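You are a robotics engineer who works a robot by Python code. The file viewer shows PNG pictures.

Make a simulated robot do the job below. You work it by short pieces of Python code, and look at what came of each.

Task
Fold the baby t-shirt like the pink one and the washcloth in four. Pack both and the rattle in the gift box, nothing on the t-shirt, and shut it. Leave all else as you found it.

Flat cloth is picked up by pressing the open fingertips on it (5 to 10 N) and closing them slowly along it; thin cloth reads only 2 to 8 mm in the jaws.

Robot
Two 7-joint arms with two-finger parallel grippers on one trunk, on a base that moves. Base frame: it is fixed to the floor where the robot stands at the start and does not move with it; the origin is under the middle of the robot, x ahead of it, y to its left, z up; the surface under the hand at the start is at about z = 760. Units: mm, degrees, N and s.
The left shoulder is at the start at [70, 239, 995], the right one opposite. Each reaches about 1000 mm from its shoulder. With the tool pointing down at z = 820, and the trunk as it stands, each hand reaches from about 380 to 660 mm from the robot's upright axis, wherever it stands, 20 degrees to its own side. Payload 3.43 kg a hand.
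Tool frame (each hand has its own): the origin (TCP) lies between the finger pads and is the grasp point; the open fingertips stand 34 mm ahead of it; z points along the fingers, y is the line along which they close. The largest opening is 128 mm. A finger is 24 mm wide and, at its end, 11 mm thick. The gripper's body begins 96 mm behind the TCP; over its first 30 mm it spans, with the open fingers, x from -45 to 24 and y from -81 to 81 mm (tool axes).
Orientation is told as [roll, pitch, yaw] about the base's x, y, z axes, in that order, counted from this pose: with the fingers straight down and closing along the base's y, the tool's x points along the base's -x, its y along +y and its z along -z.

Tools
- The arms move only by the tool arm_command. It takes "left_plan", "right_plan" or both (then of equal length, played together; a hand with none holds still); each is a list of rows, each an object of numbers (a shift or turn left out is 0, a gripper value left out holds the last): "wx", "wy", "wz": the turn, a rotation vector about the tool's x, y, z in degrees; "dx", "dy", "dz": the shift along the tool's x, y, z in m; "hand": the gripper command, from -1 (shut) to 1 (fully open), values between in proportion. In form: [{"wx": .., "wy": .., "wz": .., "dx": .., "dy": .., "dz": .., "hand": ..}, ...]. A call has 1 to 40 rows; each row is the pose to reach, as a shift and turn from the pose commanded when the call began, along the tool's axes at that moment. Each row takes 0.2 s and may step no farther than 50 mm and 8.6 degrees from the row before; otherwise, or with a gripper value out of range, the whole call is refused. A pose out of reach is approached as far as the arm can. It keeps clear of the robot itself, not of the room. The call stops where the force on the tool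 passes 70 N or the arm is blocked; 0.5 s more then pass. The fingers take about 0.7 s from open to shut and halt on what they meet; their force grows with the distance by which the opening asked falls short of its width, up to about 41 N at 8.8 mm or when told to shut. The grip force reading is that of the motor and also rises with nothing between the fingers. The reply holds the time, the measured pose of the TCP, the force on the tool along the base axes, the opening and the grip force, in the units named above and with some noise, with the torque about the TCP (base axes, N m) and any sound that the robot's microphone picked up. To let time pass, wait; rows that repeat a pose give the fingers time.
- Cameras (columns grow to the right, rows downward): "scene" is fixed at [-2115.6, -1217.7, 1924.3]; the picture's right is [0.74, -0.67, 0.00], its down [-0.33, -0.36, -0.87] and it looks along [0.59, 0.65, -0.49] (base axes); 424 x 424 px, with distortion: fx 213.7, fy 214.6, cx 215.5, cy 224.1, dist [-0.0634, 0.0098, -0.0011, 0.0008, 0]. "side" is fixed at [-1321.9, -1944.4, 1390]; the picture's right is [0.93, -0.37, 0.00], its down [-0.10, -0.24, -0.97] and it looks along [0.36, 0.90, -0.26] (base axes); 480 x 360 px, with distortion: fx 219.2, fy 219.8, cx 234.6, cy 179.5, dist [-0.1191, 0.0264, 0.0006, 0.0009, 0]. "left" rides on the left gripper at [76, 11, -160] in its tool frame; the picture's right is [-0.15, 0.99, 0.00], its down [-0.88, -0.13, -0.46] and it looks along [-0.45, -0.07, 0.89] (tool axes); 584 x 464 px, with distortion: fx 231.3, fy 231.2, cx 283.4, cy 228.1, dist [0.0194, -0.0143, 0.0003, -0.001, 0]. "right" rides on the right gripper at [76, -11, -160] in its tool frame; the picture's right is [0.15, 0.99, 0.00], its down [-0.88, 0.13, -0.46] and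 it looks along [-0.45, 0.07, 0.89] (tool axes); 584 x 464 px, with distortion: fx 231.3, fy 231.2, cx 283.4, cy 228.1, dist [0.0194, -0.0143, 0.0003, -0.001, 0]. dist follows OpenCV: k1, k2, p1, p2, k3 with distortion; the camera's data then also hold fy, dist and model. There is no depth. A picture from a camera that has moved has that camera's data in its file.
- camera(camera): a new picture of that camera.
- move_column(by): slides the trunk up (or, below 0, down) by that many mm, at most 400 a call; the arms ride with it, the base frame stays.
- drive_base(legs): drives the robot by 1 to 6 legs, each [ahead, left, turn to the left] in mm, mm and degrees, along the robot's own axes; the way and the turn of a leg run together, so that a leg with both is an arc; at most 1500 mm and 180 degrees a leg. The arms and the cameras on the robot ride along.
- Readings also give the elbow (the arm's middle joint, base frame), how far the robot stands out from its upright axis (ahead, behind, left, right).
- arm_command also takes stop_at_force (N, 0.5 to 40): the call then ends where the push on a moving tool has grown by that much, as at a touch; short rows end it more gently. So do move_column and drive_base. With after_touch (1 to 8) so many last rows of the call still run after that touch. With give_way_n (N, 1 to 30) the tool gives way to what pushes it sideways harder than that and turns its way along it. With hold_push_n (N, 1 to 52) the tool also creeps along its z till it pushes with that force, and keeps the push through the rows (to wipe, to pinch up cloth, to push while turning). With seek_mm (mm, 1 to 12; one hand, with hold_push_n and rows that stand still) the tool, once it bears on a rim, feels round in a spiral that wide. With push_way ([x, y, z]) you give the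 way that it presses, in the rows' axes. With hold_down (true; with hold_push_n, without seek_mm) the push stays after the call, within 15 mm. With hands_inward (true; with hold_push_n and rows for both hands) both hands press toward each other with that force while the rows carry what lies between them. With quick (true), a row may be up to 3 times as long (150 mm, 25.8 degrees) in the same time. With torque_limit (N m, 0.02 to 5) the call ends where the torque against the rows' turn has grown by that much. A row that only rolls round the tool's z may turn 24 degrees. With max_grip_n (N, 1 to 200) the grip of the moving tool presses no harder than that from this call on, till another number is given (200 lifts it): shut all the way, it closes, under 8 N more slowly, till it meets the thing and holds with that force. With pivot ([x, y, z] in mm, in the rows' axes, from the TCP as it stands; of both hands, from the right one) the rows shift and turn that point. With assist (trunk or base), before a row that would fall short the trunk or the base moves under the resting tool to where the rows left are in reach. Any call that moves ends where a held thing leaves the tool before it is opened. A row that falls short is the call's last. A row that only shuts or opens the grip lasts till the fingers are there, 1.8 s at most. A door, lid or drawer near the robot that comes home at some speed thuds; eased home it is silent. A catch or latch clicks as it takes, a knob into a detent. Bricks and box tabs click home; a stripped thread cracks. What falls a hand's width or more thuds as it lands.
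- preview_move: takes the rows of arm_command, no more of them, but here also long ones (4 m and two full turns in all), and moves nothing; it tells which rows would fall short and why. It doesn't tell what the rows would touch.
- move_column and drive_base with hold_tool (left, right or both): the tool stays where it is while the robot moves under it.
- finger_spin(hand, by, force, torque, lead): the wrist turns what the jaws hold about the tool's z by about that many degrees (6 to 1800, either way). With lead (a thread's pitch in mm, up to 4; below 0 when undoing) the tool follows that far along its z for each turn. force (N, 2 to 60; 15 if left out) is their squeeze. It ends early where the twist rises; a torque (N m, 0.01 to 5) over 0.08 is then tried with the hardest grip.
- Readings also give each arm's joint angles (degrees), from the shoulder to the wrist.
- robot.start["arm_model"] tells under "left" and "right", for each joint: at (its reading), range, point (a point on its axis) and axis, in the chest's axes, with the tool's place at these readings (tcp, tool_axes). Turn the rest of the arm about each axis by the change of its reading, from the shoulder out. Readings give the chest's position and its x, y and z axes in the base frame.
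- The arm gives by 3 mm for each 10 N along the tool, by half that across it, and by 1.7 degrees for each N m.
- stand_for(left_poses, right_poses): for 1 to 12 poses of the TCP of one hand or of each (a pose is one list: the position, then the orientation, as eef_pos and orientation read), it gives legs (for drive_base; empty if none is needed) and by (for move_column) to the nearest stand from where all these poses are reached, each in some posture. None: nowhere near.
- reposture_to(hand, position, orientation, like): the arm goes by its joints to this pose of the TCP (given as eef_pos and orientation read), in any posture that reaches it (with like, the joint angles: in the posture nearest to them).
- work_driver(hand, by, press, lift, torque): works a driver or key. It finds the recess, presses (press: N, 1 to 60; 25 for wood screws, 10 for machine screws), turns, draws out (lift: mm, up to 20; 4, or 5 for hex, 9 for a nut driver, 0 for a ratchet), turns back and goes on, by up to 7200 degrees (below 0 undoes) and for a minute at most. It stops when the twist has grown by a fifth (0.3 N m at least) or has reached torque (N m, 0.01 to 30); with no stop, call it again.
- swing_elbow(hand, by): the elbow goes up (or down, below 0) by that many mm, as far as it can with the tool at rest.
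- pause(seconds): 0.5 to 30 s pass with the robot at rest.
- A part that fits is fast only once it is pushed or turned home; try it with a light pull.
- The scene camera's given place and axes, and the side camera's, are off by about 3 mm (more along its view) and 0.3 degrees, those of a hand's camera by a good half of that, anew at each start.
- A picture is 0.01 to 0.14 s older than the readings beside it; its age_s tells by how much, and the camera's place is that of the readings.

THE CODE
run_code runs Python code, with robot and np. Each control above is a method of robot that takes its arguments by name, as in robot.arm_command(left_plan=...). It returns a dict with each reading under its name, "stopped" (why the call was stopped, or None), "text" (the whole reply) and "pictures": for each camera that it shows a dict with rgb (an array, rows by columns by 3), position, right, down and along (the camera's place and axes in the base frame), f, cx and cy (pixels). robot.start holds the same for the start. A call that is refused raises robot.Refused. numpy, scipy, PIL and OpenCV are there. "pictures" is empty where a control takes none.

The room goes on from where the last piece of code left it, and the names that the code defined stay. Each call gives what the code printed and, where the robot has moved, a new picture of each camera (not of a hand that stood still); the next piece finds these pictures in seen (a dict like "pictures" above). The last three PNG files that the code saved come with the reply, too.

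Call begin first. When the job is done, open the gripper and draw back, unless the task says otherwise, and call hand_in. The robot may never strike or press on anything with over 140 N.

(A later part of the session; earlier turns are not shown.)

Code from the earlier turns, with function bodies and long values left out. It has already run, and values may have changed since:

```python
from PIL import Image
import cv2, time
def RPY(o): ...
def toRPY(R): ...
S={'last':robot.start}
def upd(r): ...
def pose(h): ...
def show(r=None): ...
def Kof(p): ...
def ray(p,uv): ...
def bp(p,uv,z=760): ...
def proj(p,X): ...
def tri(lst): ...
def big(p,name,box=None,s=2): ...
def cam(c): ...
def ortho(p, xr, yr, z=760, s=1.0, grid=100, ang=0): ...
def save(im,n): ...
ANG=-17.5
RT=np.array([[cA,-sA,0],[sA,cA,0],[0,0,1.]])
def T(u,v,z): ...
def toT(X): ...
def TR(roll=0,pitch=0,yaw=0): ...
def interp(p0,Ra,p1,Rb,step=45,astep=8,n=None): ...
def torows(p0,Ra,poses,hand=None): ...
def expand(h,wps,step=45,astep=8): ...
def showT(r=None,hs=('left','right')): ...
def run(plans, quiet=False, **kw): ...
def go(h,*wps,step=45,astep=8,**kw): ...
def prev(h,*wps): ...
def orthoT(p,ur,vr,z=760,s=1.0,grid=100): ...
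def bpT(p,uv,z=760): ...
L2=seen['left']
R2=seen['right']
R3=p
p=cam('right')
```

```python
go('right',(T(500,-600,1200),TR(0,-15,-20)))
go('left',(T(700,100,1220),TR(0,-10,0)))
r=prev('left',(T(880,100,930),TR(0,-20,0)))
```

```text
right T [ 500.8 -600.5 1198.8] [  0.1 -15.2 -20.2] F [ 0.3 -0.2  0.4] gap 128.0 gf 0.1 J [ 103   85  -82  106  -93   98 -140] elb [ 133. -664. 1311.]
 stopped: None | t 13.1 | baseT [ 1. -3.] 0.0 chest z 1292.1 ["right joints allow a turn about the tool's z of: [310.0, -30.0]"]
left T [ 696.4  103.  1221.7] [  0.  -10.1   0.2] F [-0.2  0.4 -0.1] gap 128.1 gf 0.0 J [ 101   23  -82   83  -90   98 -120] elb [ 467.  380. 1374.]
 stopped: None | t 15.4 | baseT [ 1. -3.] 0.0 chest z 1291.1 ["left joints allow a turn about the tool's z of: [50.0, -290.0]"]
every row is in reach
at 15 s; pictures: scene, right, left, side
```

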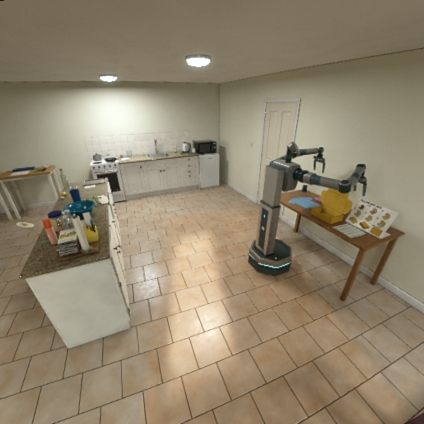

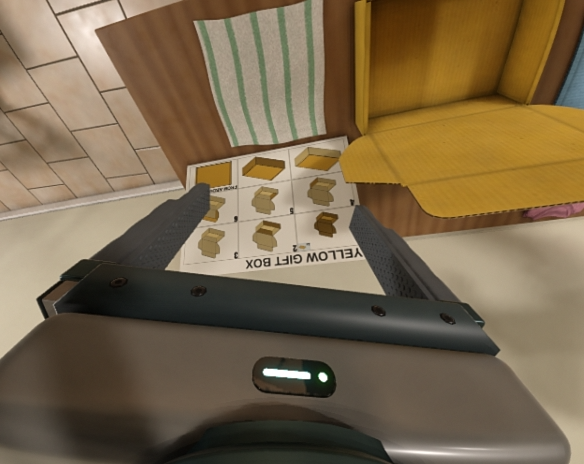

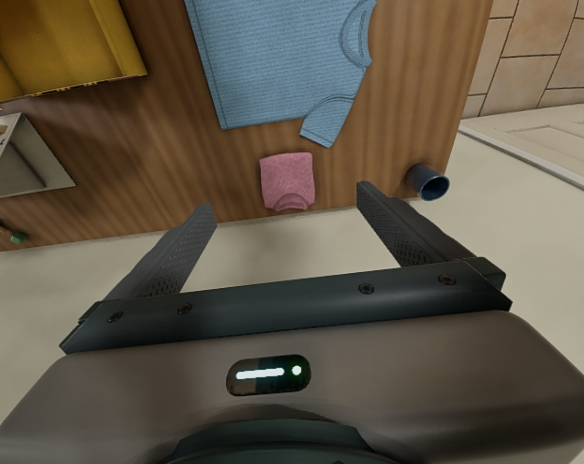

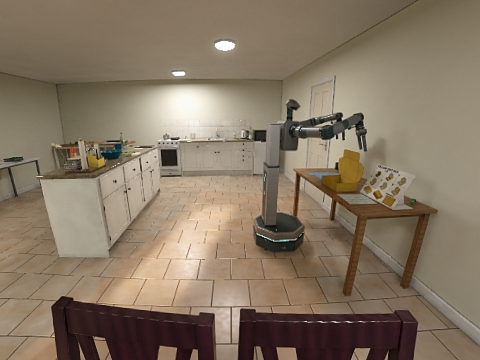

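```python
go('left',(T(890,100,880),TR(0,-15,0)))
p=cam('left');L4=p
Image.fromarray(p['rgb'][0:290,80:520]).rotate(180).resize((1320,870),Image.LANCZOS).save('a.png')
save(orthoT(p,(720,1000),(-60,260),z=775,s=3,grid=50),'b.png')
```

```text
left T [875.3  99.4 908.4] [  0.1 -14.5   0.1] F [0.1 0.  0.3] gap 128.1 gf 0.2 J [  78   -7  -84    8 -103   66 -164] elb [ 483.  157. 1206.]
 stopped: None | t 18.1 | baseT [ 1. -3.] 0.0 chest z 1285.6 ['left hand out of reach, approached as far as the arm can: row 9 (row 9: the arm is stretched; short by 35.0 mm and 0.0 degrees)', "left joints allow a turn about the tool's z of: [10.0, -330.0]"]
at 18 s; pictures: scene, left, side, a.png, b.png
```

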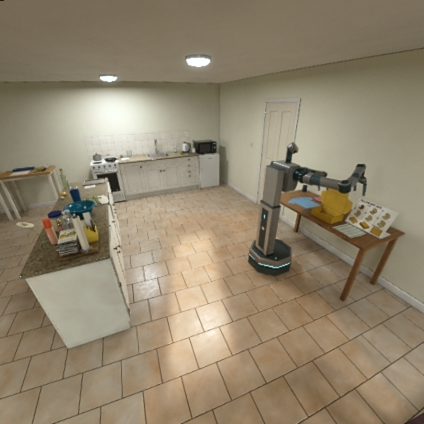

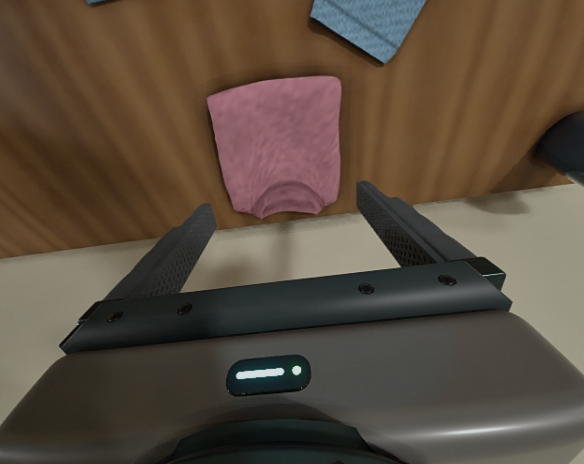

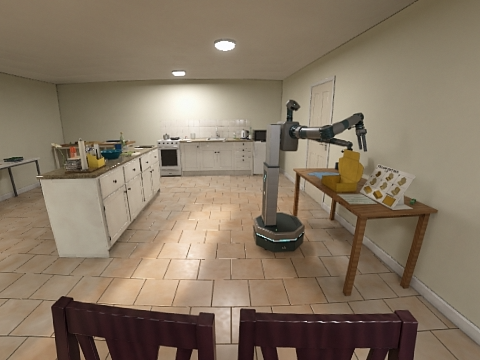

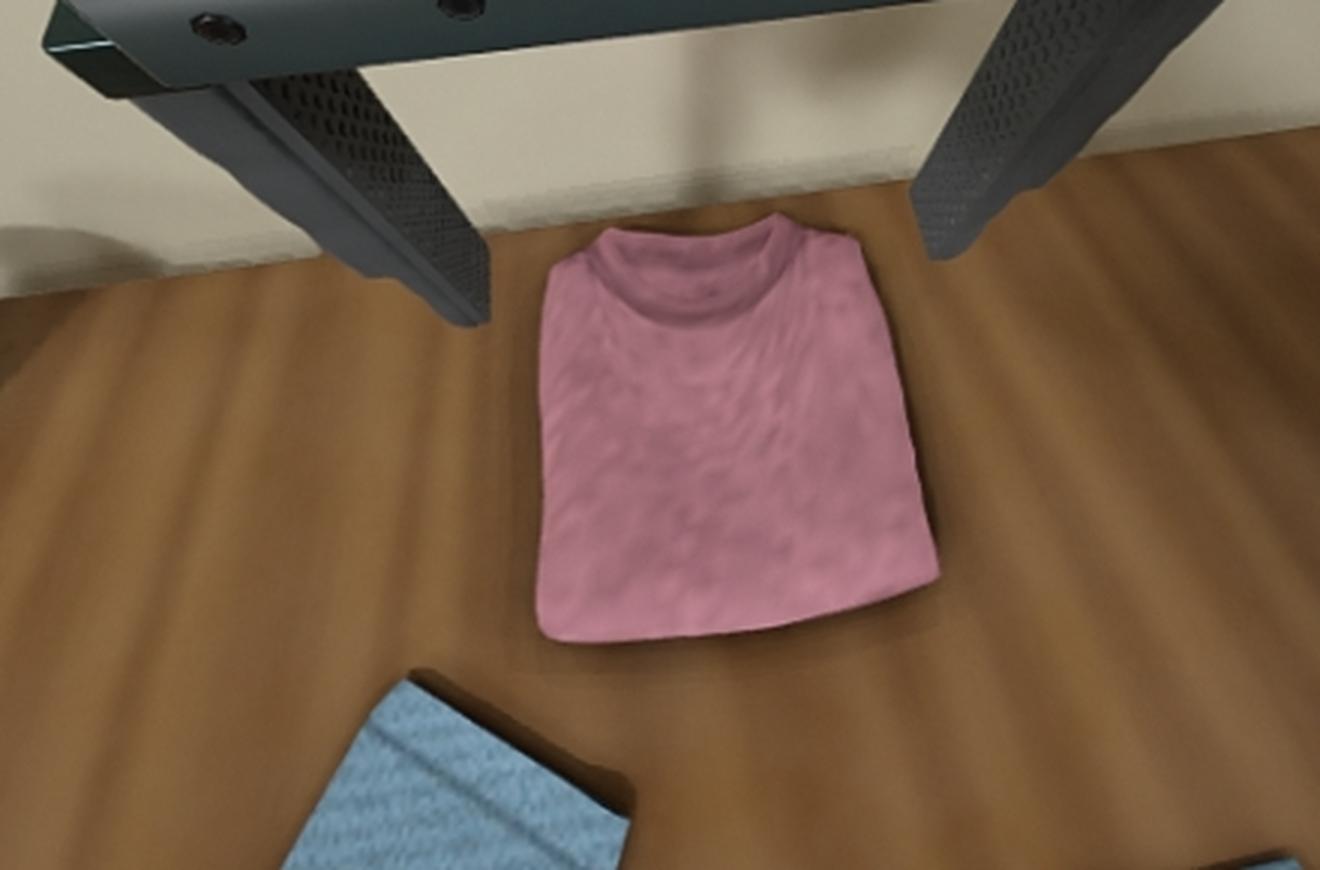

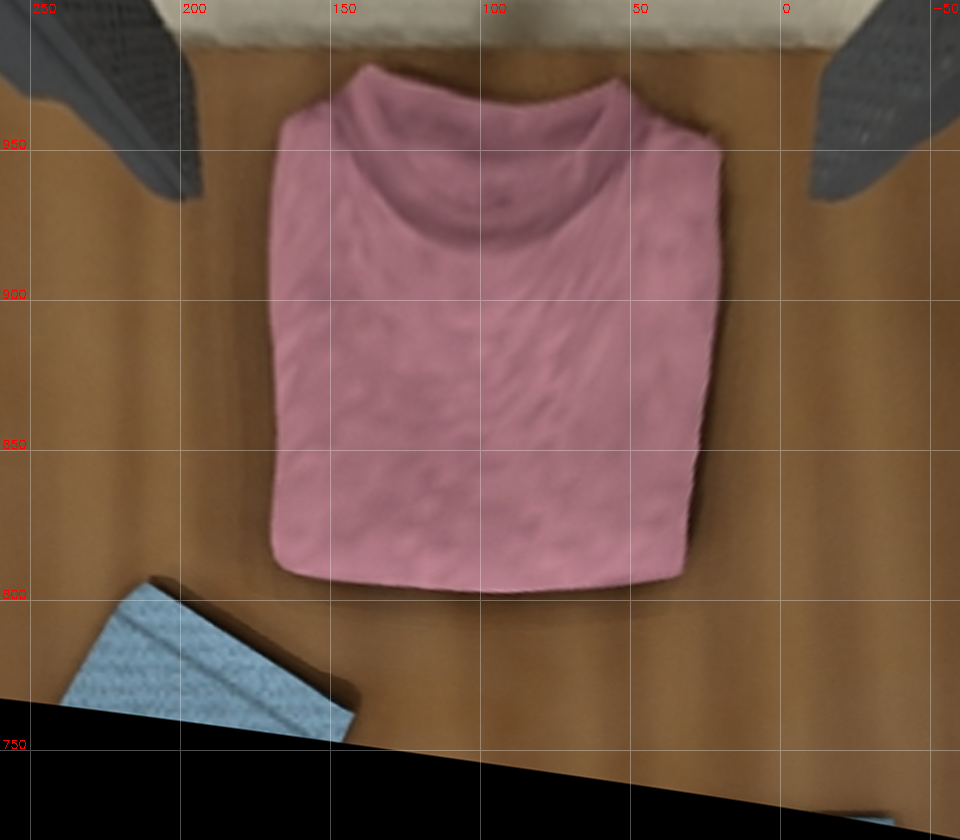

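```python
go('left',(T(790,100,840),TR(0,-55,0)))
p=cam('left');L5=p
Image.fromarray(p['rgb'][0:290,80:520]).rotate(180).resize((1320,870),Image.LANCZOS).save('a.png')
go('left',(T(700,200,900),TR(0,-20,0)),(T(620,260,840),TR(0,0,0)))
p=cam('left');L6=p
save(orthoT(p,(470,720),(120,400),z=765,s=4,grid=50),'b.png')
go('left',(T(600,140,1000),TR(0,0,0)))
p=cam('left');L7=p
save(orthoT(p,(340,850),(-120,400),z=765,s=2,grid=50),'c.png')
```

```text
left T [788.   98.1 840.1] [ -0.1 -55.1  -0.2] F [ 0.4 -0.2 -0.6] gap 128.1 gf 0.1 J [  88    9 -143   83 -164   52  -46] elb [ 495.  289. 1243.]
 stopped: None | t 21.9 | baseT [ 1. -3.] 0.0 chest z 1285.9 ["left joints allow a turn about the tool's z of: [130.0, -220.0]"]
left T [618.5 260.8 841.1] [-0.   0.1  0.1] F [0.4 0.3 0.4] gap 128.1 gf 0.0 J [  90   36 -125   92  -91   55 -124] elb [ 433.  471. 1272.]
 stopped: None | t 24.8 | baseT [ 1. -3.] 0.0 chest z 1285.0 ["left joints allow a turn about the tool's z of: [40.0, -290.0]"]
left T [ 600.9  140.2 1000.5] [0.  0.  0.1] F [0.  0.5 0. ] gap 128.1 gf 0.1 J [ 104   29 -119  102  -81   66 -111] elb [ 451.  418. 1367.]
 stopped: None | t 26.5 | baseT [ 1. -3.] 0.0 chest z 1285.1 ["left joints allow a turn about the tool's z of: [60.0, -290.0]"]
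at 26 s; pictures: scene, left, side, a.png, b.png, c.png
```

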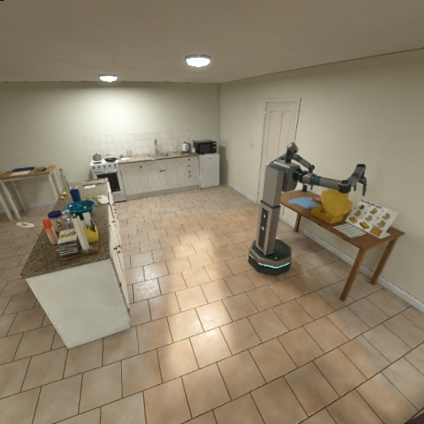

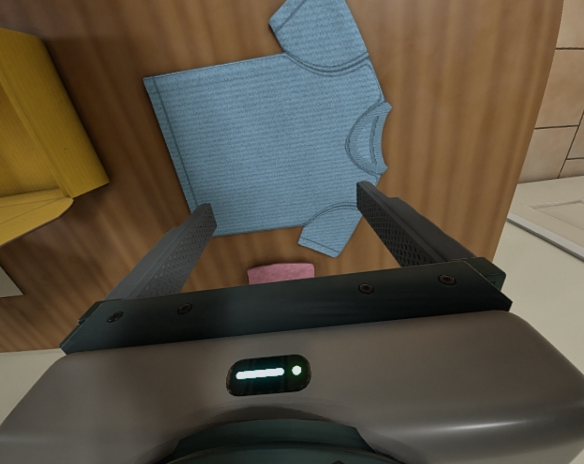

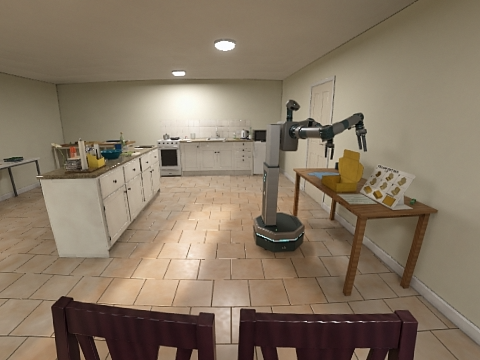

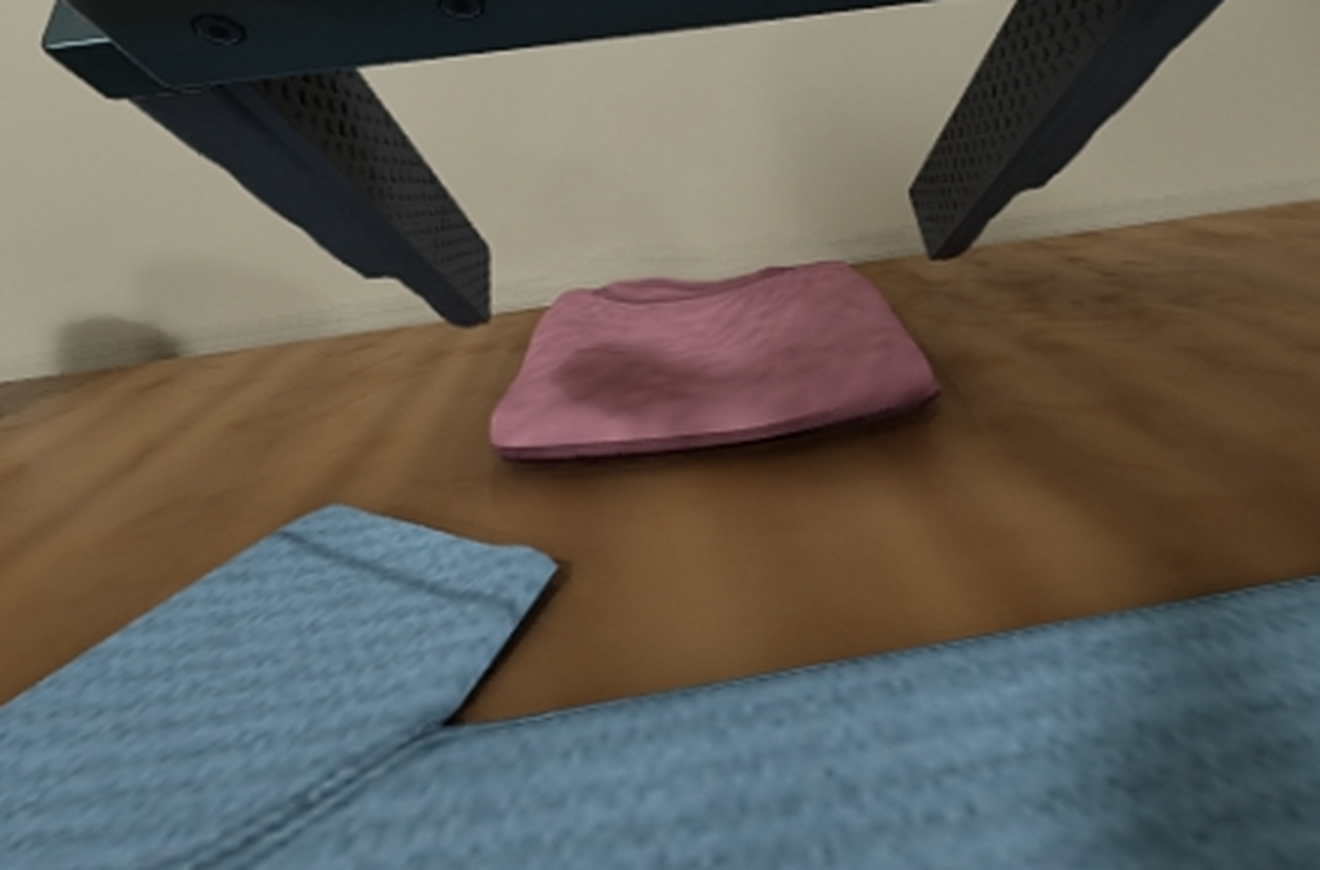

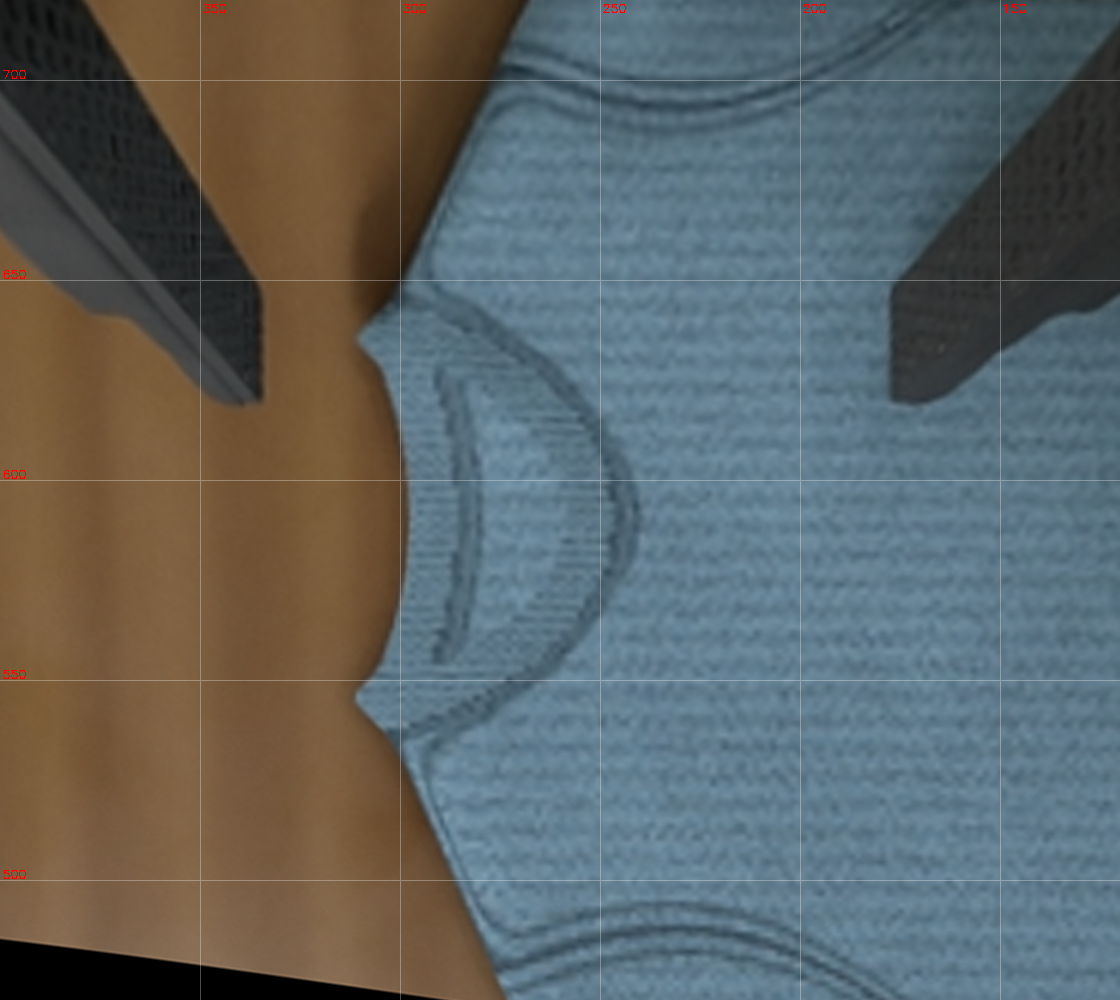

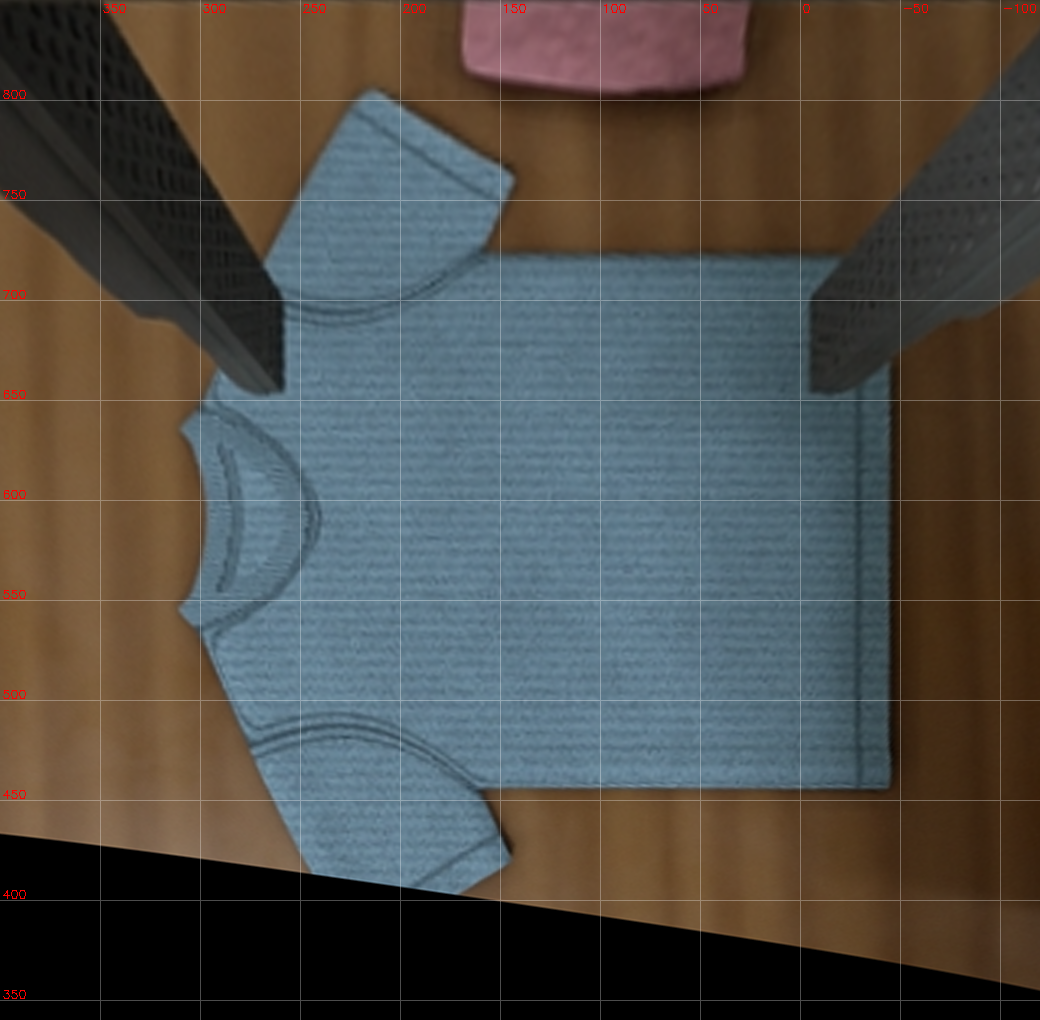

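```python
go('left',(T(560,200,1100),TR(0,0,0)))
go('right',(T(480,-330,1150),TR(0,0,-10)))
R5=cam('right'); big(R5,'a.png',(40,0,540,290),2.6)
go('right',(T(400,-300,1000),TR(0,-35,-10)))
R6=cam('right'); big(R6,'b.png',(40,0,540,290),2.6)
```

```text
left T [ 559.6  199.6 1098. ] [-0.1  0.   0.1] F [ 0.4 -0.7  0.5] gap 128.1 gf 0.1 J [ 115   39 -117  112  -75   74 -114] elb [ 394.  487. 1421.]
 stopped: None | t 27.8 | baseT [ 1. -3.] 0.0 chest z 1285.0 ["left joints allow a turn about the tool's z of: [60.0, -290.0]"]
right T [ 479.3 -330.5 1148.9] [  0.1  -0.3 -10. ] F [-0.4 -1.  -0.3] gap 128.0 gf 0.1 J [ 104   63  -90  124  -78   97 -109] elb [ 284. -609. 1338.]
 stopped: None | t 30.6 | baseT [ 1. -3.] 0.0 chest z 1283.8 ["right joints allow a turn about the tool's z of: [280.0, -60.0]"]
right T [ 443.8 -315.  1076.1] [  0.  -16.7 -10.3] F [ 0.  -0.1  0.7] gap 128.0 gf 0.0 J [  96   67  -92  144 -103   89  -93] elb [ 264. -622. 1301.]
 stopped: None | t 31.9 | baseT [ 1. -3.] 0.0 chest z 1283.8 ['right hand out of reach, approached as far as the arm can: row 3 (row 3: joint 4 at its end (1 is at the shoulder); short by 21.0 mm and 4.0 degrees)', "right joints allow a turn about the tool's z of: [260.0, -80.0]"]
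at 32 s; pictures: scene, right, left, side, a.png, b.png
```

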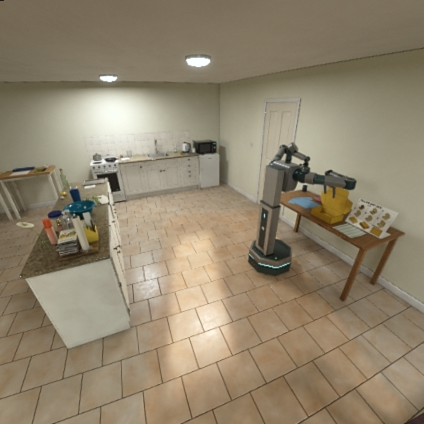

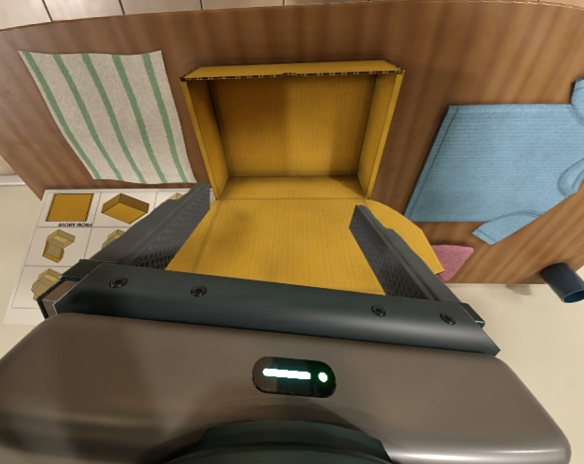

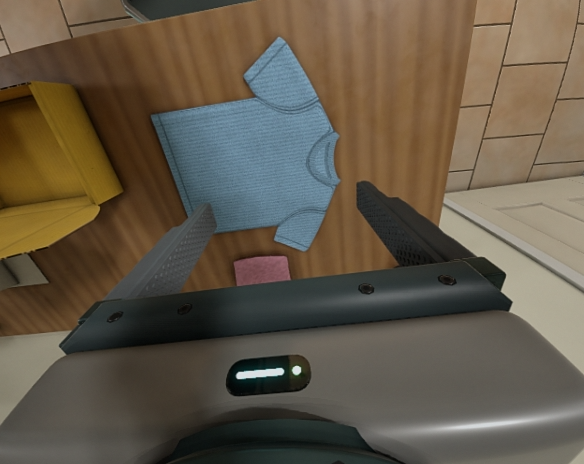

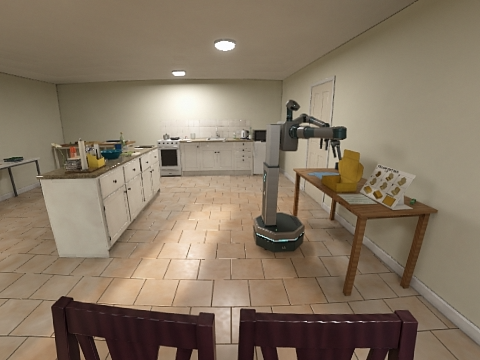

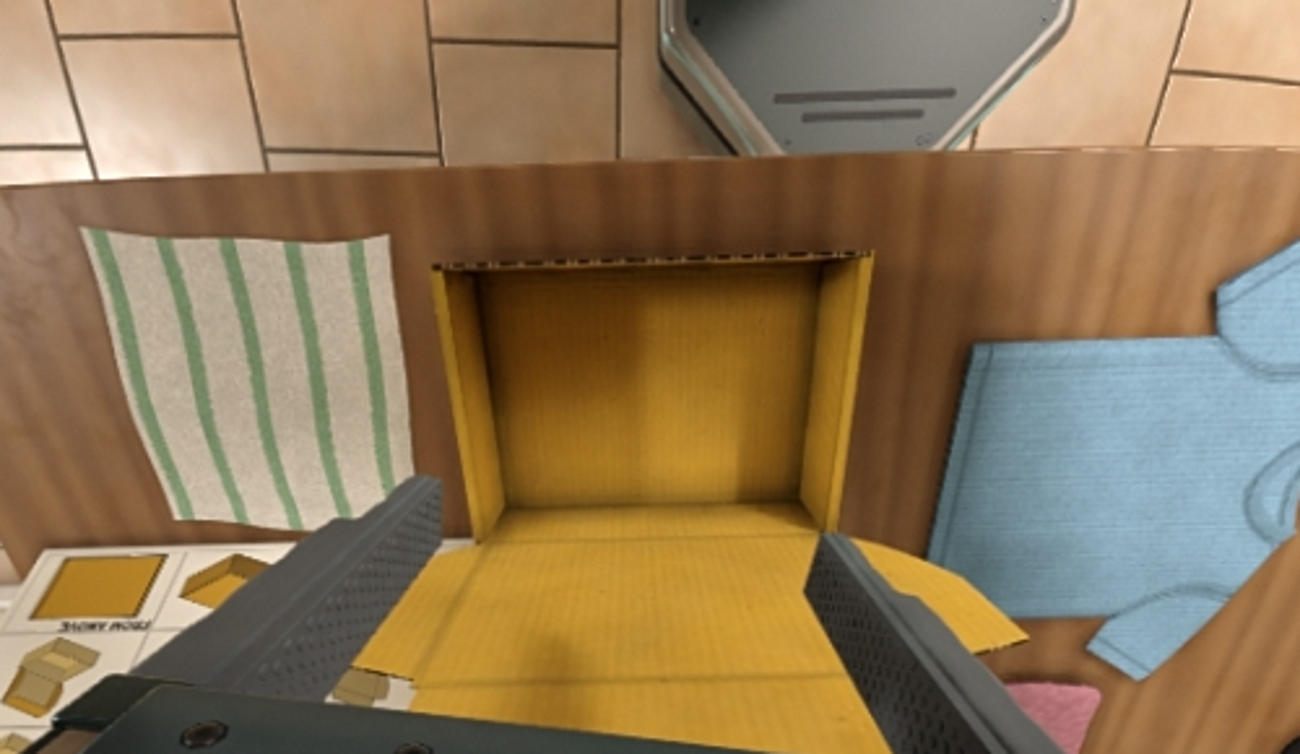

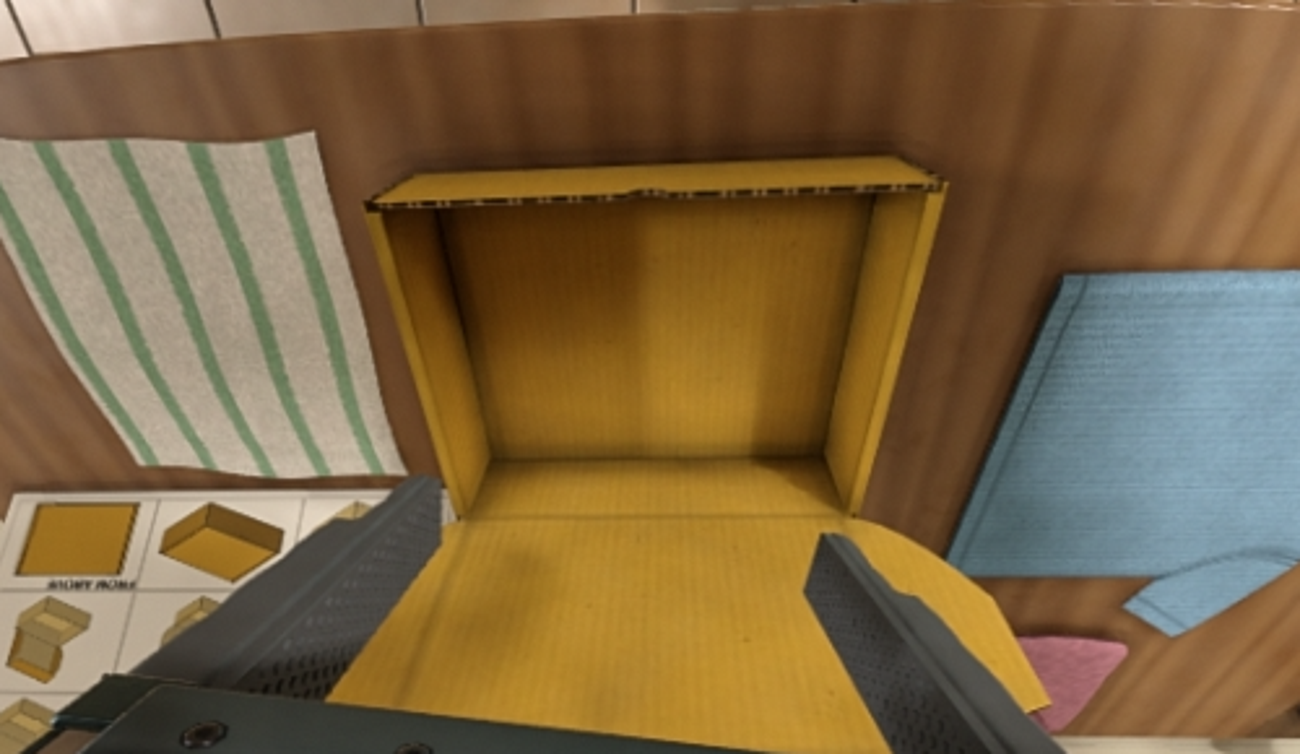

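```python
def c5(x,y): return np.array([40+(x+.5)/2.6-.5,(y+.5)/2.6-.5])
def c3(x,y): return np.array([80+(1319-x+.5)/3-.5,(869-y+.5)/3-.5])
def tr(name,lst):
    X,e=tri(lst); print(name,np.round(toT(X),1),e); return toT(X)
tr('front right top outer',[(R5,c5(431,265)),(R6,c5(364,202)),(R3,c3(278,753))])
tr('front left top outer',[(R5,c5(874,251)),(R6,c5(949,181))])
tr('back right floor',[(R5,c5(506,507)),(R6,c5(491,460)),(R3,c3(408,473))])
tr('back left floor',[(R5,c5(800,502)),(R6,c5(824,456)),(R3,c3(127,434))])
tr('back right top',[(R5,c5(478,542)),(R6,c5(460,519)),(R3,c3(445,420))])
tr('back left top',[(R5,c5(830,531)),(R6,c5(856,516)),(R3,c3(80,367))])
tr('left wing top tip',[(R5,c5(1029,638)),(R6,c5(1050,706))])
tr('left wing mid',[(R5,c5(962,577)),(R6,c5(992,596))])
tr('right wing top tip',[(R5,c5(352,665)),(R3,c3(503,268))])
tr('right wing top root',[(R5,c5(413,679)),(R3,c3(378,223))])
print(bpT(R6,[c5(415,176),c5(897,156)],760))
print(bpT(R5,[c5(80,228),c5(389,234),c5(174,519)],762))
big(R3,'a.png',(330,0,584,290),3.5)
```

```text
front right top outer [ 389.6 -462.   845.4] [array([-0.3, -0. ]), array([0.6, 1.5]), array([ 0.6, -1.3])]
front left top outer [ 389.7 -161.2  834.8] [array([-0.1,  0. ]), array([ 0.1, -0. ])]
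back right floor [ 569.4 -440.3  807.5] [array([ 0.4, -1.9]), array([0.3, 2.4]), array([-0.6, -0.4])]
back left floor [ 592.1 -173.8  761.3] [array([-0.2, -0.4]), array([0.4, 0.3]), array([-0.3,  0.1])]
back right top [ 593.3 -461.8  843.2] [array([-0.3,  0.9]), array([0.1, 0. ]), array([ 0.5, -0.9])]
back left top [ 592.9 -167.8  842.6] [array([0.3, 1. ]), array([-0.8, -0.1]), array([ 0.8, -0.8])]
left wing top tip [ 591.8 -104.7 1012.1] [array([-0.4,  0. ]), array([0.5, 0.1])]
left wing mid [ 594.6 -100.6  926.1] [array([-0.3,  0. ]), array([0.3, 0. ])]
right wing top tip [ 617.6 -513.4  986.1] [array([-0.4,  1.1]), array([ 0.4, -0.9])]
right wing top root [ 592.9 -452.8 1036.3] [array([-0.1,  0.3]), array([ 0.1, -0.2])]
[[ 389.95999426 -462.14790452  760.        ]
 [ 389.11926046 -167.27219349  760.        ]]
[[ 353.90061107 -752.07366076  762.        ]
 [ 365.53359652 -514.20557959  762.        ]
 [ 592.28003689 -768.63322     762.        ]]
at 32 s; pictures: a.png
```

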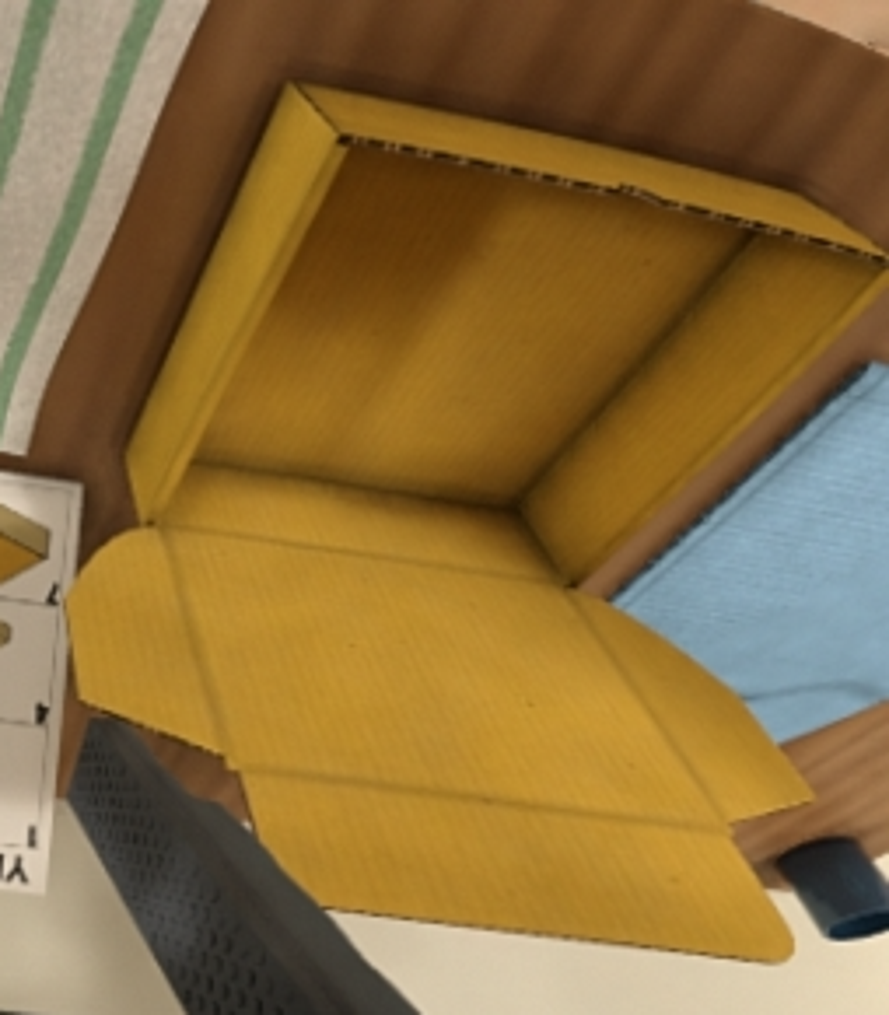

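```python
go('right',(T(480,-300,1180),TR(0,0,-50)))
go('left',(T(560,200,1100),TR(0,0,60)))
r=upd(robot.drive_base(legs=[[40,230,0]])); showT()
go('left',(T(560,380,1000),TR(0,0,90)))
go('right',(T(540,60,1150),TR(0,0,-90)),(T(540,80,1000),TR(0,0,-90)))
```

```text
right T [ 478.9 -300.6 1181.8] [ -0.1  -0.1 -49.7] F [-0.2  0.6  0.2] gap 128.0 gf 0.0 J [106  58 -87 123 -74  99 -64] elb [ 309. -589. 1357.]
 stopped: None | t 34.5 | baseT [ 1. -3.] 0.0 chest z 1287.4 ["right joints allow a turn about the tool's z of: [240.0, -110.0]"]
left T [ 562.   198.4 1100.2] [ 0.1  0.  59.8] F [-0.5 -0.3 -0.3] gap 128.1 gf 0.0 J [ 119   37 -122  112  -73   70  -55] elb [ 392.  475. 1444.]
 stopped: None | t 36.6 | baseT [ 1. -3.] 0.0 chest z 1286.9 ["left joints allow a turn about the tool's z of: [120.0, -240.0]"]
left T [ 604.1  432.9 1099.2] [ 0.2  0.1 59.5] F [-0.5 -0.2 -0.7] gap 128.1 gf 0.0 J [ 119   37 -122  112  -73   70  -55] elb [ 437.  708. 1446.]
right T [ 521.1  -66.3 1180.1] [ -0.1  -0.1 -49.8] F [-0.8  0.4  0.7] gap 128.0 gf 0.0 J [107  58 -88 123 -74  98 -65] elb [ 347. -358. 1362.]
 stopped: None | t 38.9 | baseT [ 44. 235.] -0.1 chest z 1286.6 []
left T [ 559.9  378.5 1000.4] [ 0.1  0.  90.2] F [-0.7 -0.  -0.6] gap 128.1 gf 0.0 J [ 110   31 -124  118  -86   61   -8] elb [ 478.  667. 1396.]
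 stopped: None | t 40.3 | baseT [ 44. 234.] -0.1 chest z 1284.8 ["left joints allow a turn about the tool's z of: [160.0, -180.0]"]
right T [ 540.2   79.5 1000.2] [ -0.2   0.1 -90. ] F [ 1.1 -0.6  0. ] gap 128.0 gf 0.0 J [  91   38 -100  122  -94   81   -7] elb [ 464. -246. 1292.]
 stopped: None | t 42.9 | baseT [ 44. 234.] -0.1 chest z 1288.8 ["right joints allow a turn about the tool's z of: [180.0, -160.0]"]
at 43 s; pictures: scene, right, left, side
```

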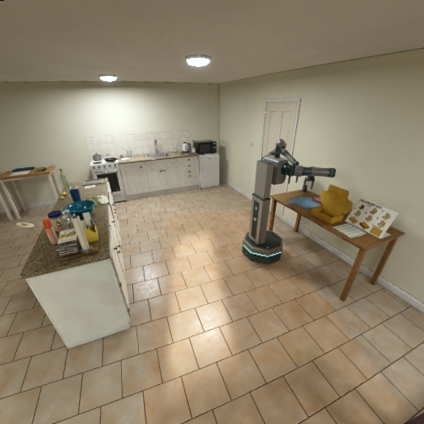

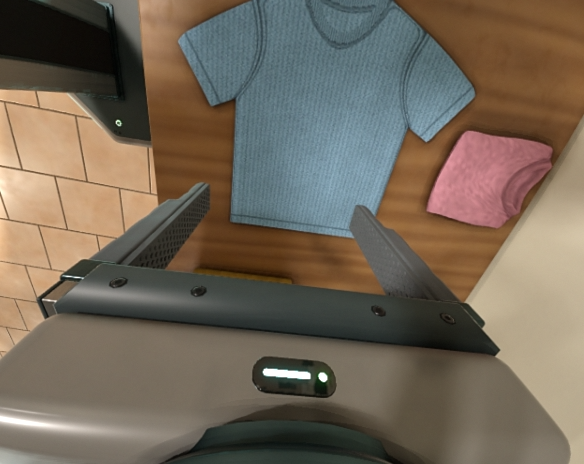

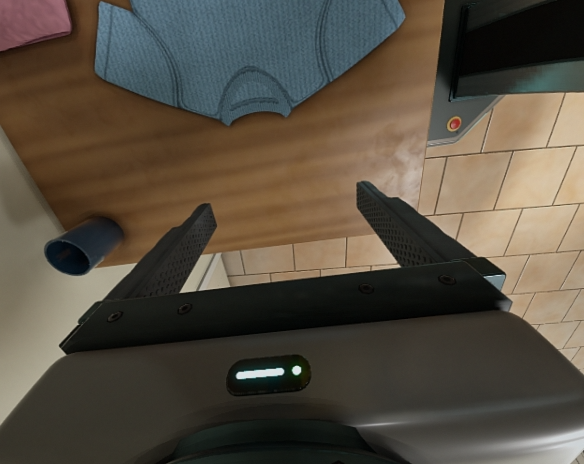

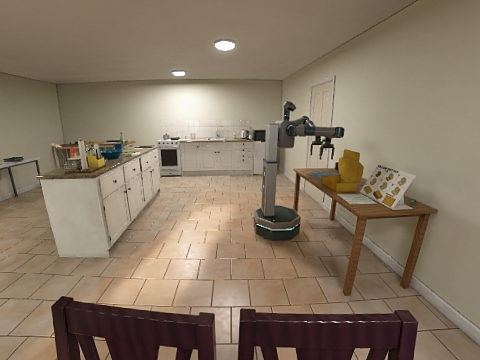

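```python
def hv(g): return float(np.clip(g/64.0-1,-1,1))
def touch(h,depth=25,f=3,st=1.5,quiet=False):
    p,R=pose(h)
    n=int(np.ceil(depth/st))
    return run({h:[(p+np.array([0,0,-depth*k/n]),R) for k in range(1,n+1)]},stop_at_force=f,quiet=quiet)
def pz(s=0.6,hs=('left','right')):
    r=upd(robot.pause(seconds=s)); showT(r,hs); return r
go('left',(T(590,400,810),TR(0,0,90),hv(40)))
t0=time.time()
touch('left'); pz(hs=['left'])
print(time.time()-t0)
go('left',(T(590,400,830),TR(0,0,90)),(T(590,270,830),TR(0,0,90)),(T(590,270,810),TR(0,0,90)))
touch('left'); pz(hs=['left'])
```

```text
left T [588.6 401.4 809.4] [ 0.   0.2 90.2] F [-1.  -0.4  0.7] gap 40.0 gf 0.0 J [  86   30 -124  102 -103   56  -12] elb [ 496.  663. 1243.]
 stopped: None | t 44.4 | baseT [ 44. 234.] -0.1 chest z 1286.8 ["left joints allow a turn about the tool's z of: [160.0, -190.0]"]
left T [590.6 401.7 793.1] [-0.1  0.2 90.2] F [0.6 0.4 0.8] gap 40.0 gf 0.0 J [  85   30 -124  101 -104   55  -12] elb [ 492.  659. 1229.]
 stopped: stopped in row 13 (left hand): the force on the tool changed by as much as was asked; the commanded pose now lies on the row's line, as far along as the tool got | t 47.6 | baseT [ 44. 234.] -0.2 chest z 1286.7 ["left joints allow a turn about the tool's z of: [160.0, -190.0]", "stopped in row 13 (left hand): the force on the tool changed by as much as was asked; the commanded pose now lies on the row's line, as far along as the tool got"]
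left T [590.6 401.8 793.1] [-0.2  0.1 90.2] F [ 0.7 -0.1  0.3] gap 40.0 gf 0.1 J [  85   30 -124  101 -104   55  -12] elb [ 492.  659. 1229.]
 stopped: None | t 48.2 | baseT [ 44. 234.] -0.1 chest z 1286.8 []
3.701486825942993
left T [589.8 269.1 811.8] [-0.1 -0.5 89.7] F [ 0.4  0.  -0.5] gap 40.0 gf 0.1 J [  84   15 -120   96 -101   60   -5] elb [ 529.  554. 1222.]
 stopped: None | t 49.8 | baseT [ 44. 234.] -0.1 chest z 1285.8 ["left joints allow a turn about the tool's z of: [160.0, -180.0]"]
left T [589.1 267.7 796. ] [-0.1 -0.5 89.7] F [ 0.8 -0.8  1.4] gap 40.0 gf 0.1 J [  82   14 -120   94 -102   60   -5] elb [ 528.  549. 1214.]
 stopped: stopped in row 12 (left hand): the force on the tool changed by as much as was asked; the commanded pose now lies on the row's line, as far along as the tool got | t 52.7 | baseT [ 44. 234.] -0.1 chest z 1285.8 ["left joints allow a turn about the tool's z of: [160.0, -180.0]", "stopped in row 12 (left hand): the force on the tool changed by as much as was asked; the commanded pose now lies on the row's line, as far along as the tool got"]
left T [589.1 267.7 796. ] [-0.1 -0.4 89.7] F [-0.1  0.5  1.1] gap 40.0 gf 0.1 J [  82   14 -120   94 -102   60   -5] elb [ 528.  549. 1214.]
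 stopped: None | t 53.3 | baseT [ 44. 234.] -0.1 chest z 1285.8 []
at 53 s; pictures: scene, left, side
```

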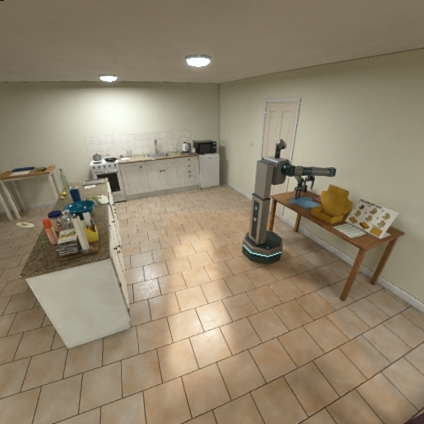

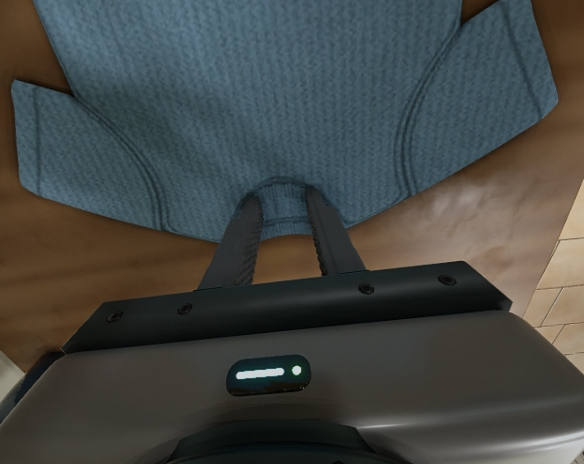

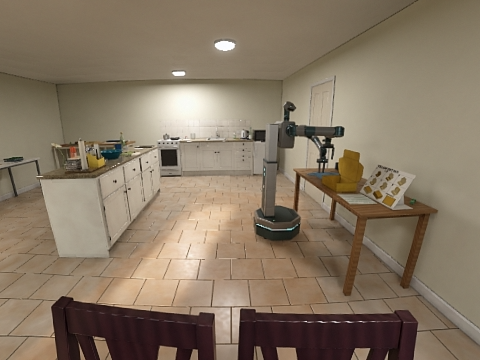

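```python
def showT(r=None,hs=('left','right')):
    r=r or S['last']
    for h in hs:
        p=toT(r[h+'_eef_pos']);o=toRPY(RT.T@RPY(r[h+'_orientation']))
        print(h,'T',np.round(p,1),np.round(o,1),'F',np.round(toT(r[h+'_contact_force']),1),'gap',r[h+'_finger_gap'],'gf',r[h+'_grip_force'],'J',np.round(r[h+'_joint angles']).astype(int),'elb',np.round(toT(r[h+'_elbow'])))
    b=r.get('robot x, y, heading')
    extra=[l for l in r['text'].split('\n') if l and 'joints allow' not in l and l!=r.get('stopped') and not any(l.startswith(k) for k in ('left_','right_','clock','trunk travel','robot x','stands out','chest'))]
    st=r.get('stopped')
    print('   ',(st[:110] if st else ''),'| t',r.get('clock'),'| base',np.round(toT([b[0],b[1],0])[:2]),round(b[2]-ANG,1),'chest',r.get('chest position')[2],extra if extra else '')
p,R=pose('left')
run({'left':[(p,R)]*5+[(p+T(0,5*k,0),R) for k in range(1,11)]},hold_push_n=3)
save(orthoT(cam('right'),(340,850),(-100,500),z=763,s=1.6,grid=50),'a.png')
```

```text
left T [589.  318.5 797.1] [ 0.  -0.3 89.7] F [ 0.4 -0.8  2.1] gap 40.0 gf 0.0 J [  83   20 -121   98 -103   58   -7] elb [ 519.  596. 1220.]
     | t 56.8 | base [ 44. 234.] -0.1 chest 1285.8
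at 57 s; pictures: scene, left, side, a.png
```

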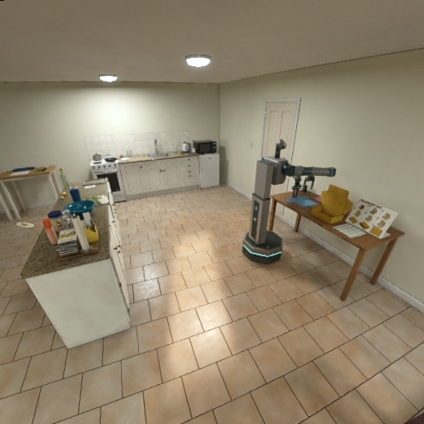

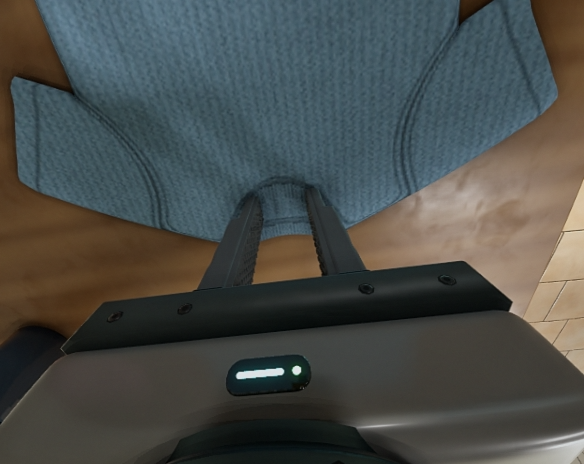

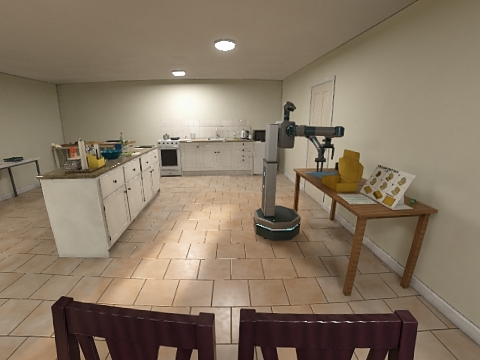

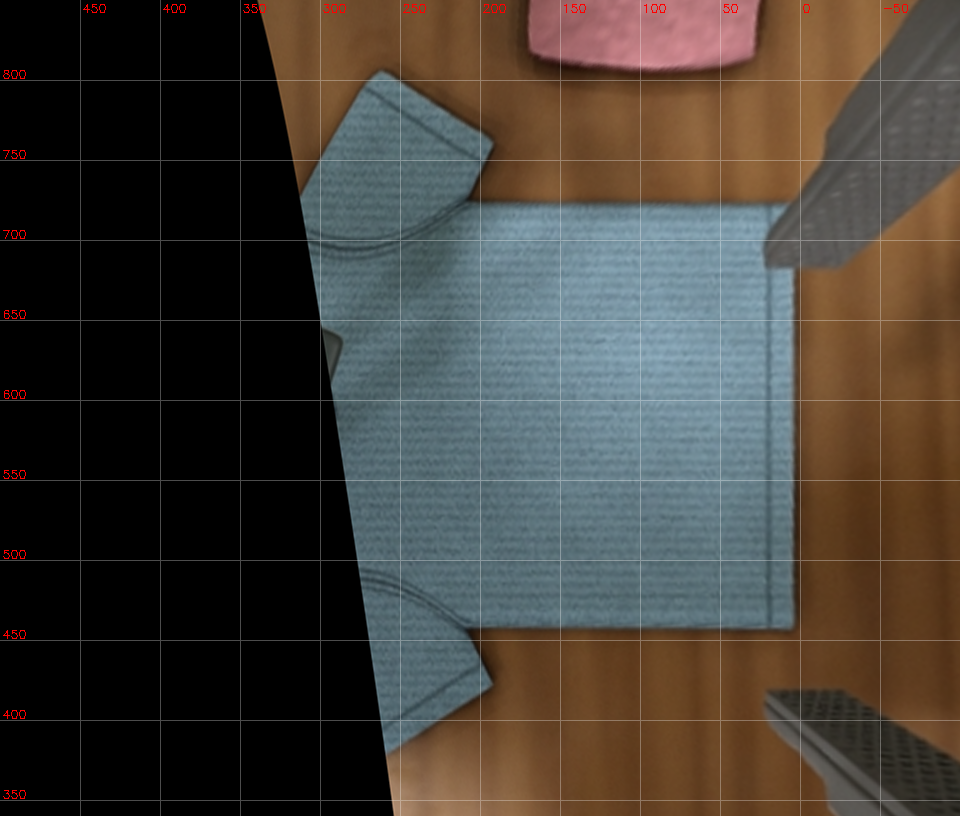

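```python
p,R=pose('left')
run({'left':[(p,R)]*3+[(p+T(-1.5*k,5*k,0),R) for k in range(1,15)]},hold_push_n=3)
def pinch(hs,g0,f=7,n=14,shift=None,**kw):
    plans={}
    for h in hs:
        p,R=pose(h); sh=np.zeros(3) if shift is None else shift[h]
        plans[h]=[(p,R,hv(g0))]*6+[(p+sh*k/n,R,hv(g0*(1-k/n))) for k in range(1,n+1)]+[(p+sh,R,-1)]*3
    return run(plans,hold_push_n=f,**kw)
pinch(['left'],40)
big(cam('left'),'a.png',(130,80,430,300),3)
```

```text
left T [566.7 388.9 796.9] [-0.1 -0.3 89.7] F [ 0.1 -0.9  2.4] gap 40.0 gf 0.0 J [  84   30 -123  105 -107   57   -8] elb [ 493.  657. 1227.]
     | t 60.7 | base [ 44. 234.] -0.1 chest 1286.2 
left T [567.6 389.8 795.6] [ 0.  -0.1 89.9] F [0.  0.  6.6] gap 4.0 gf 4.5 J [  83   30 -123  105 -107   57   -8] elb [ 494.  657. 1224.]
     | t 80.2 | base [ 44. 234.] -0.1 chest 1286.3
at 80 s; pictures: scene, left, side, a.png
```

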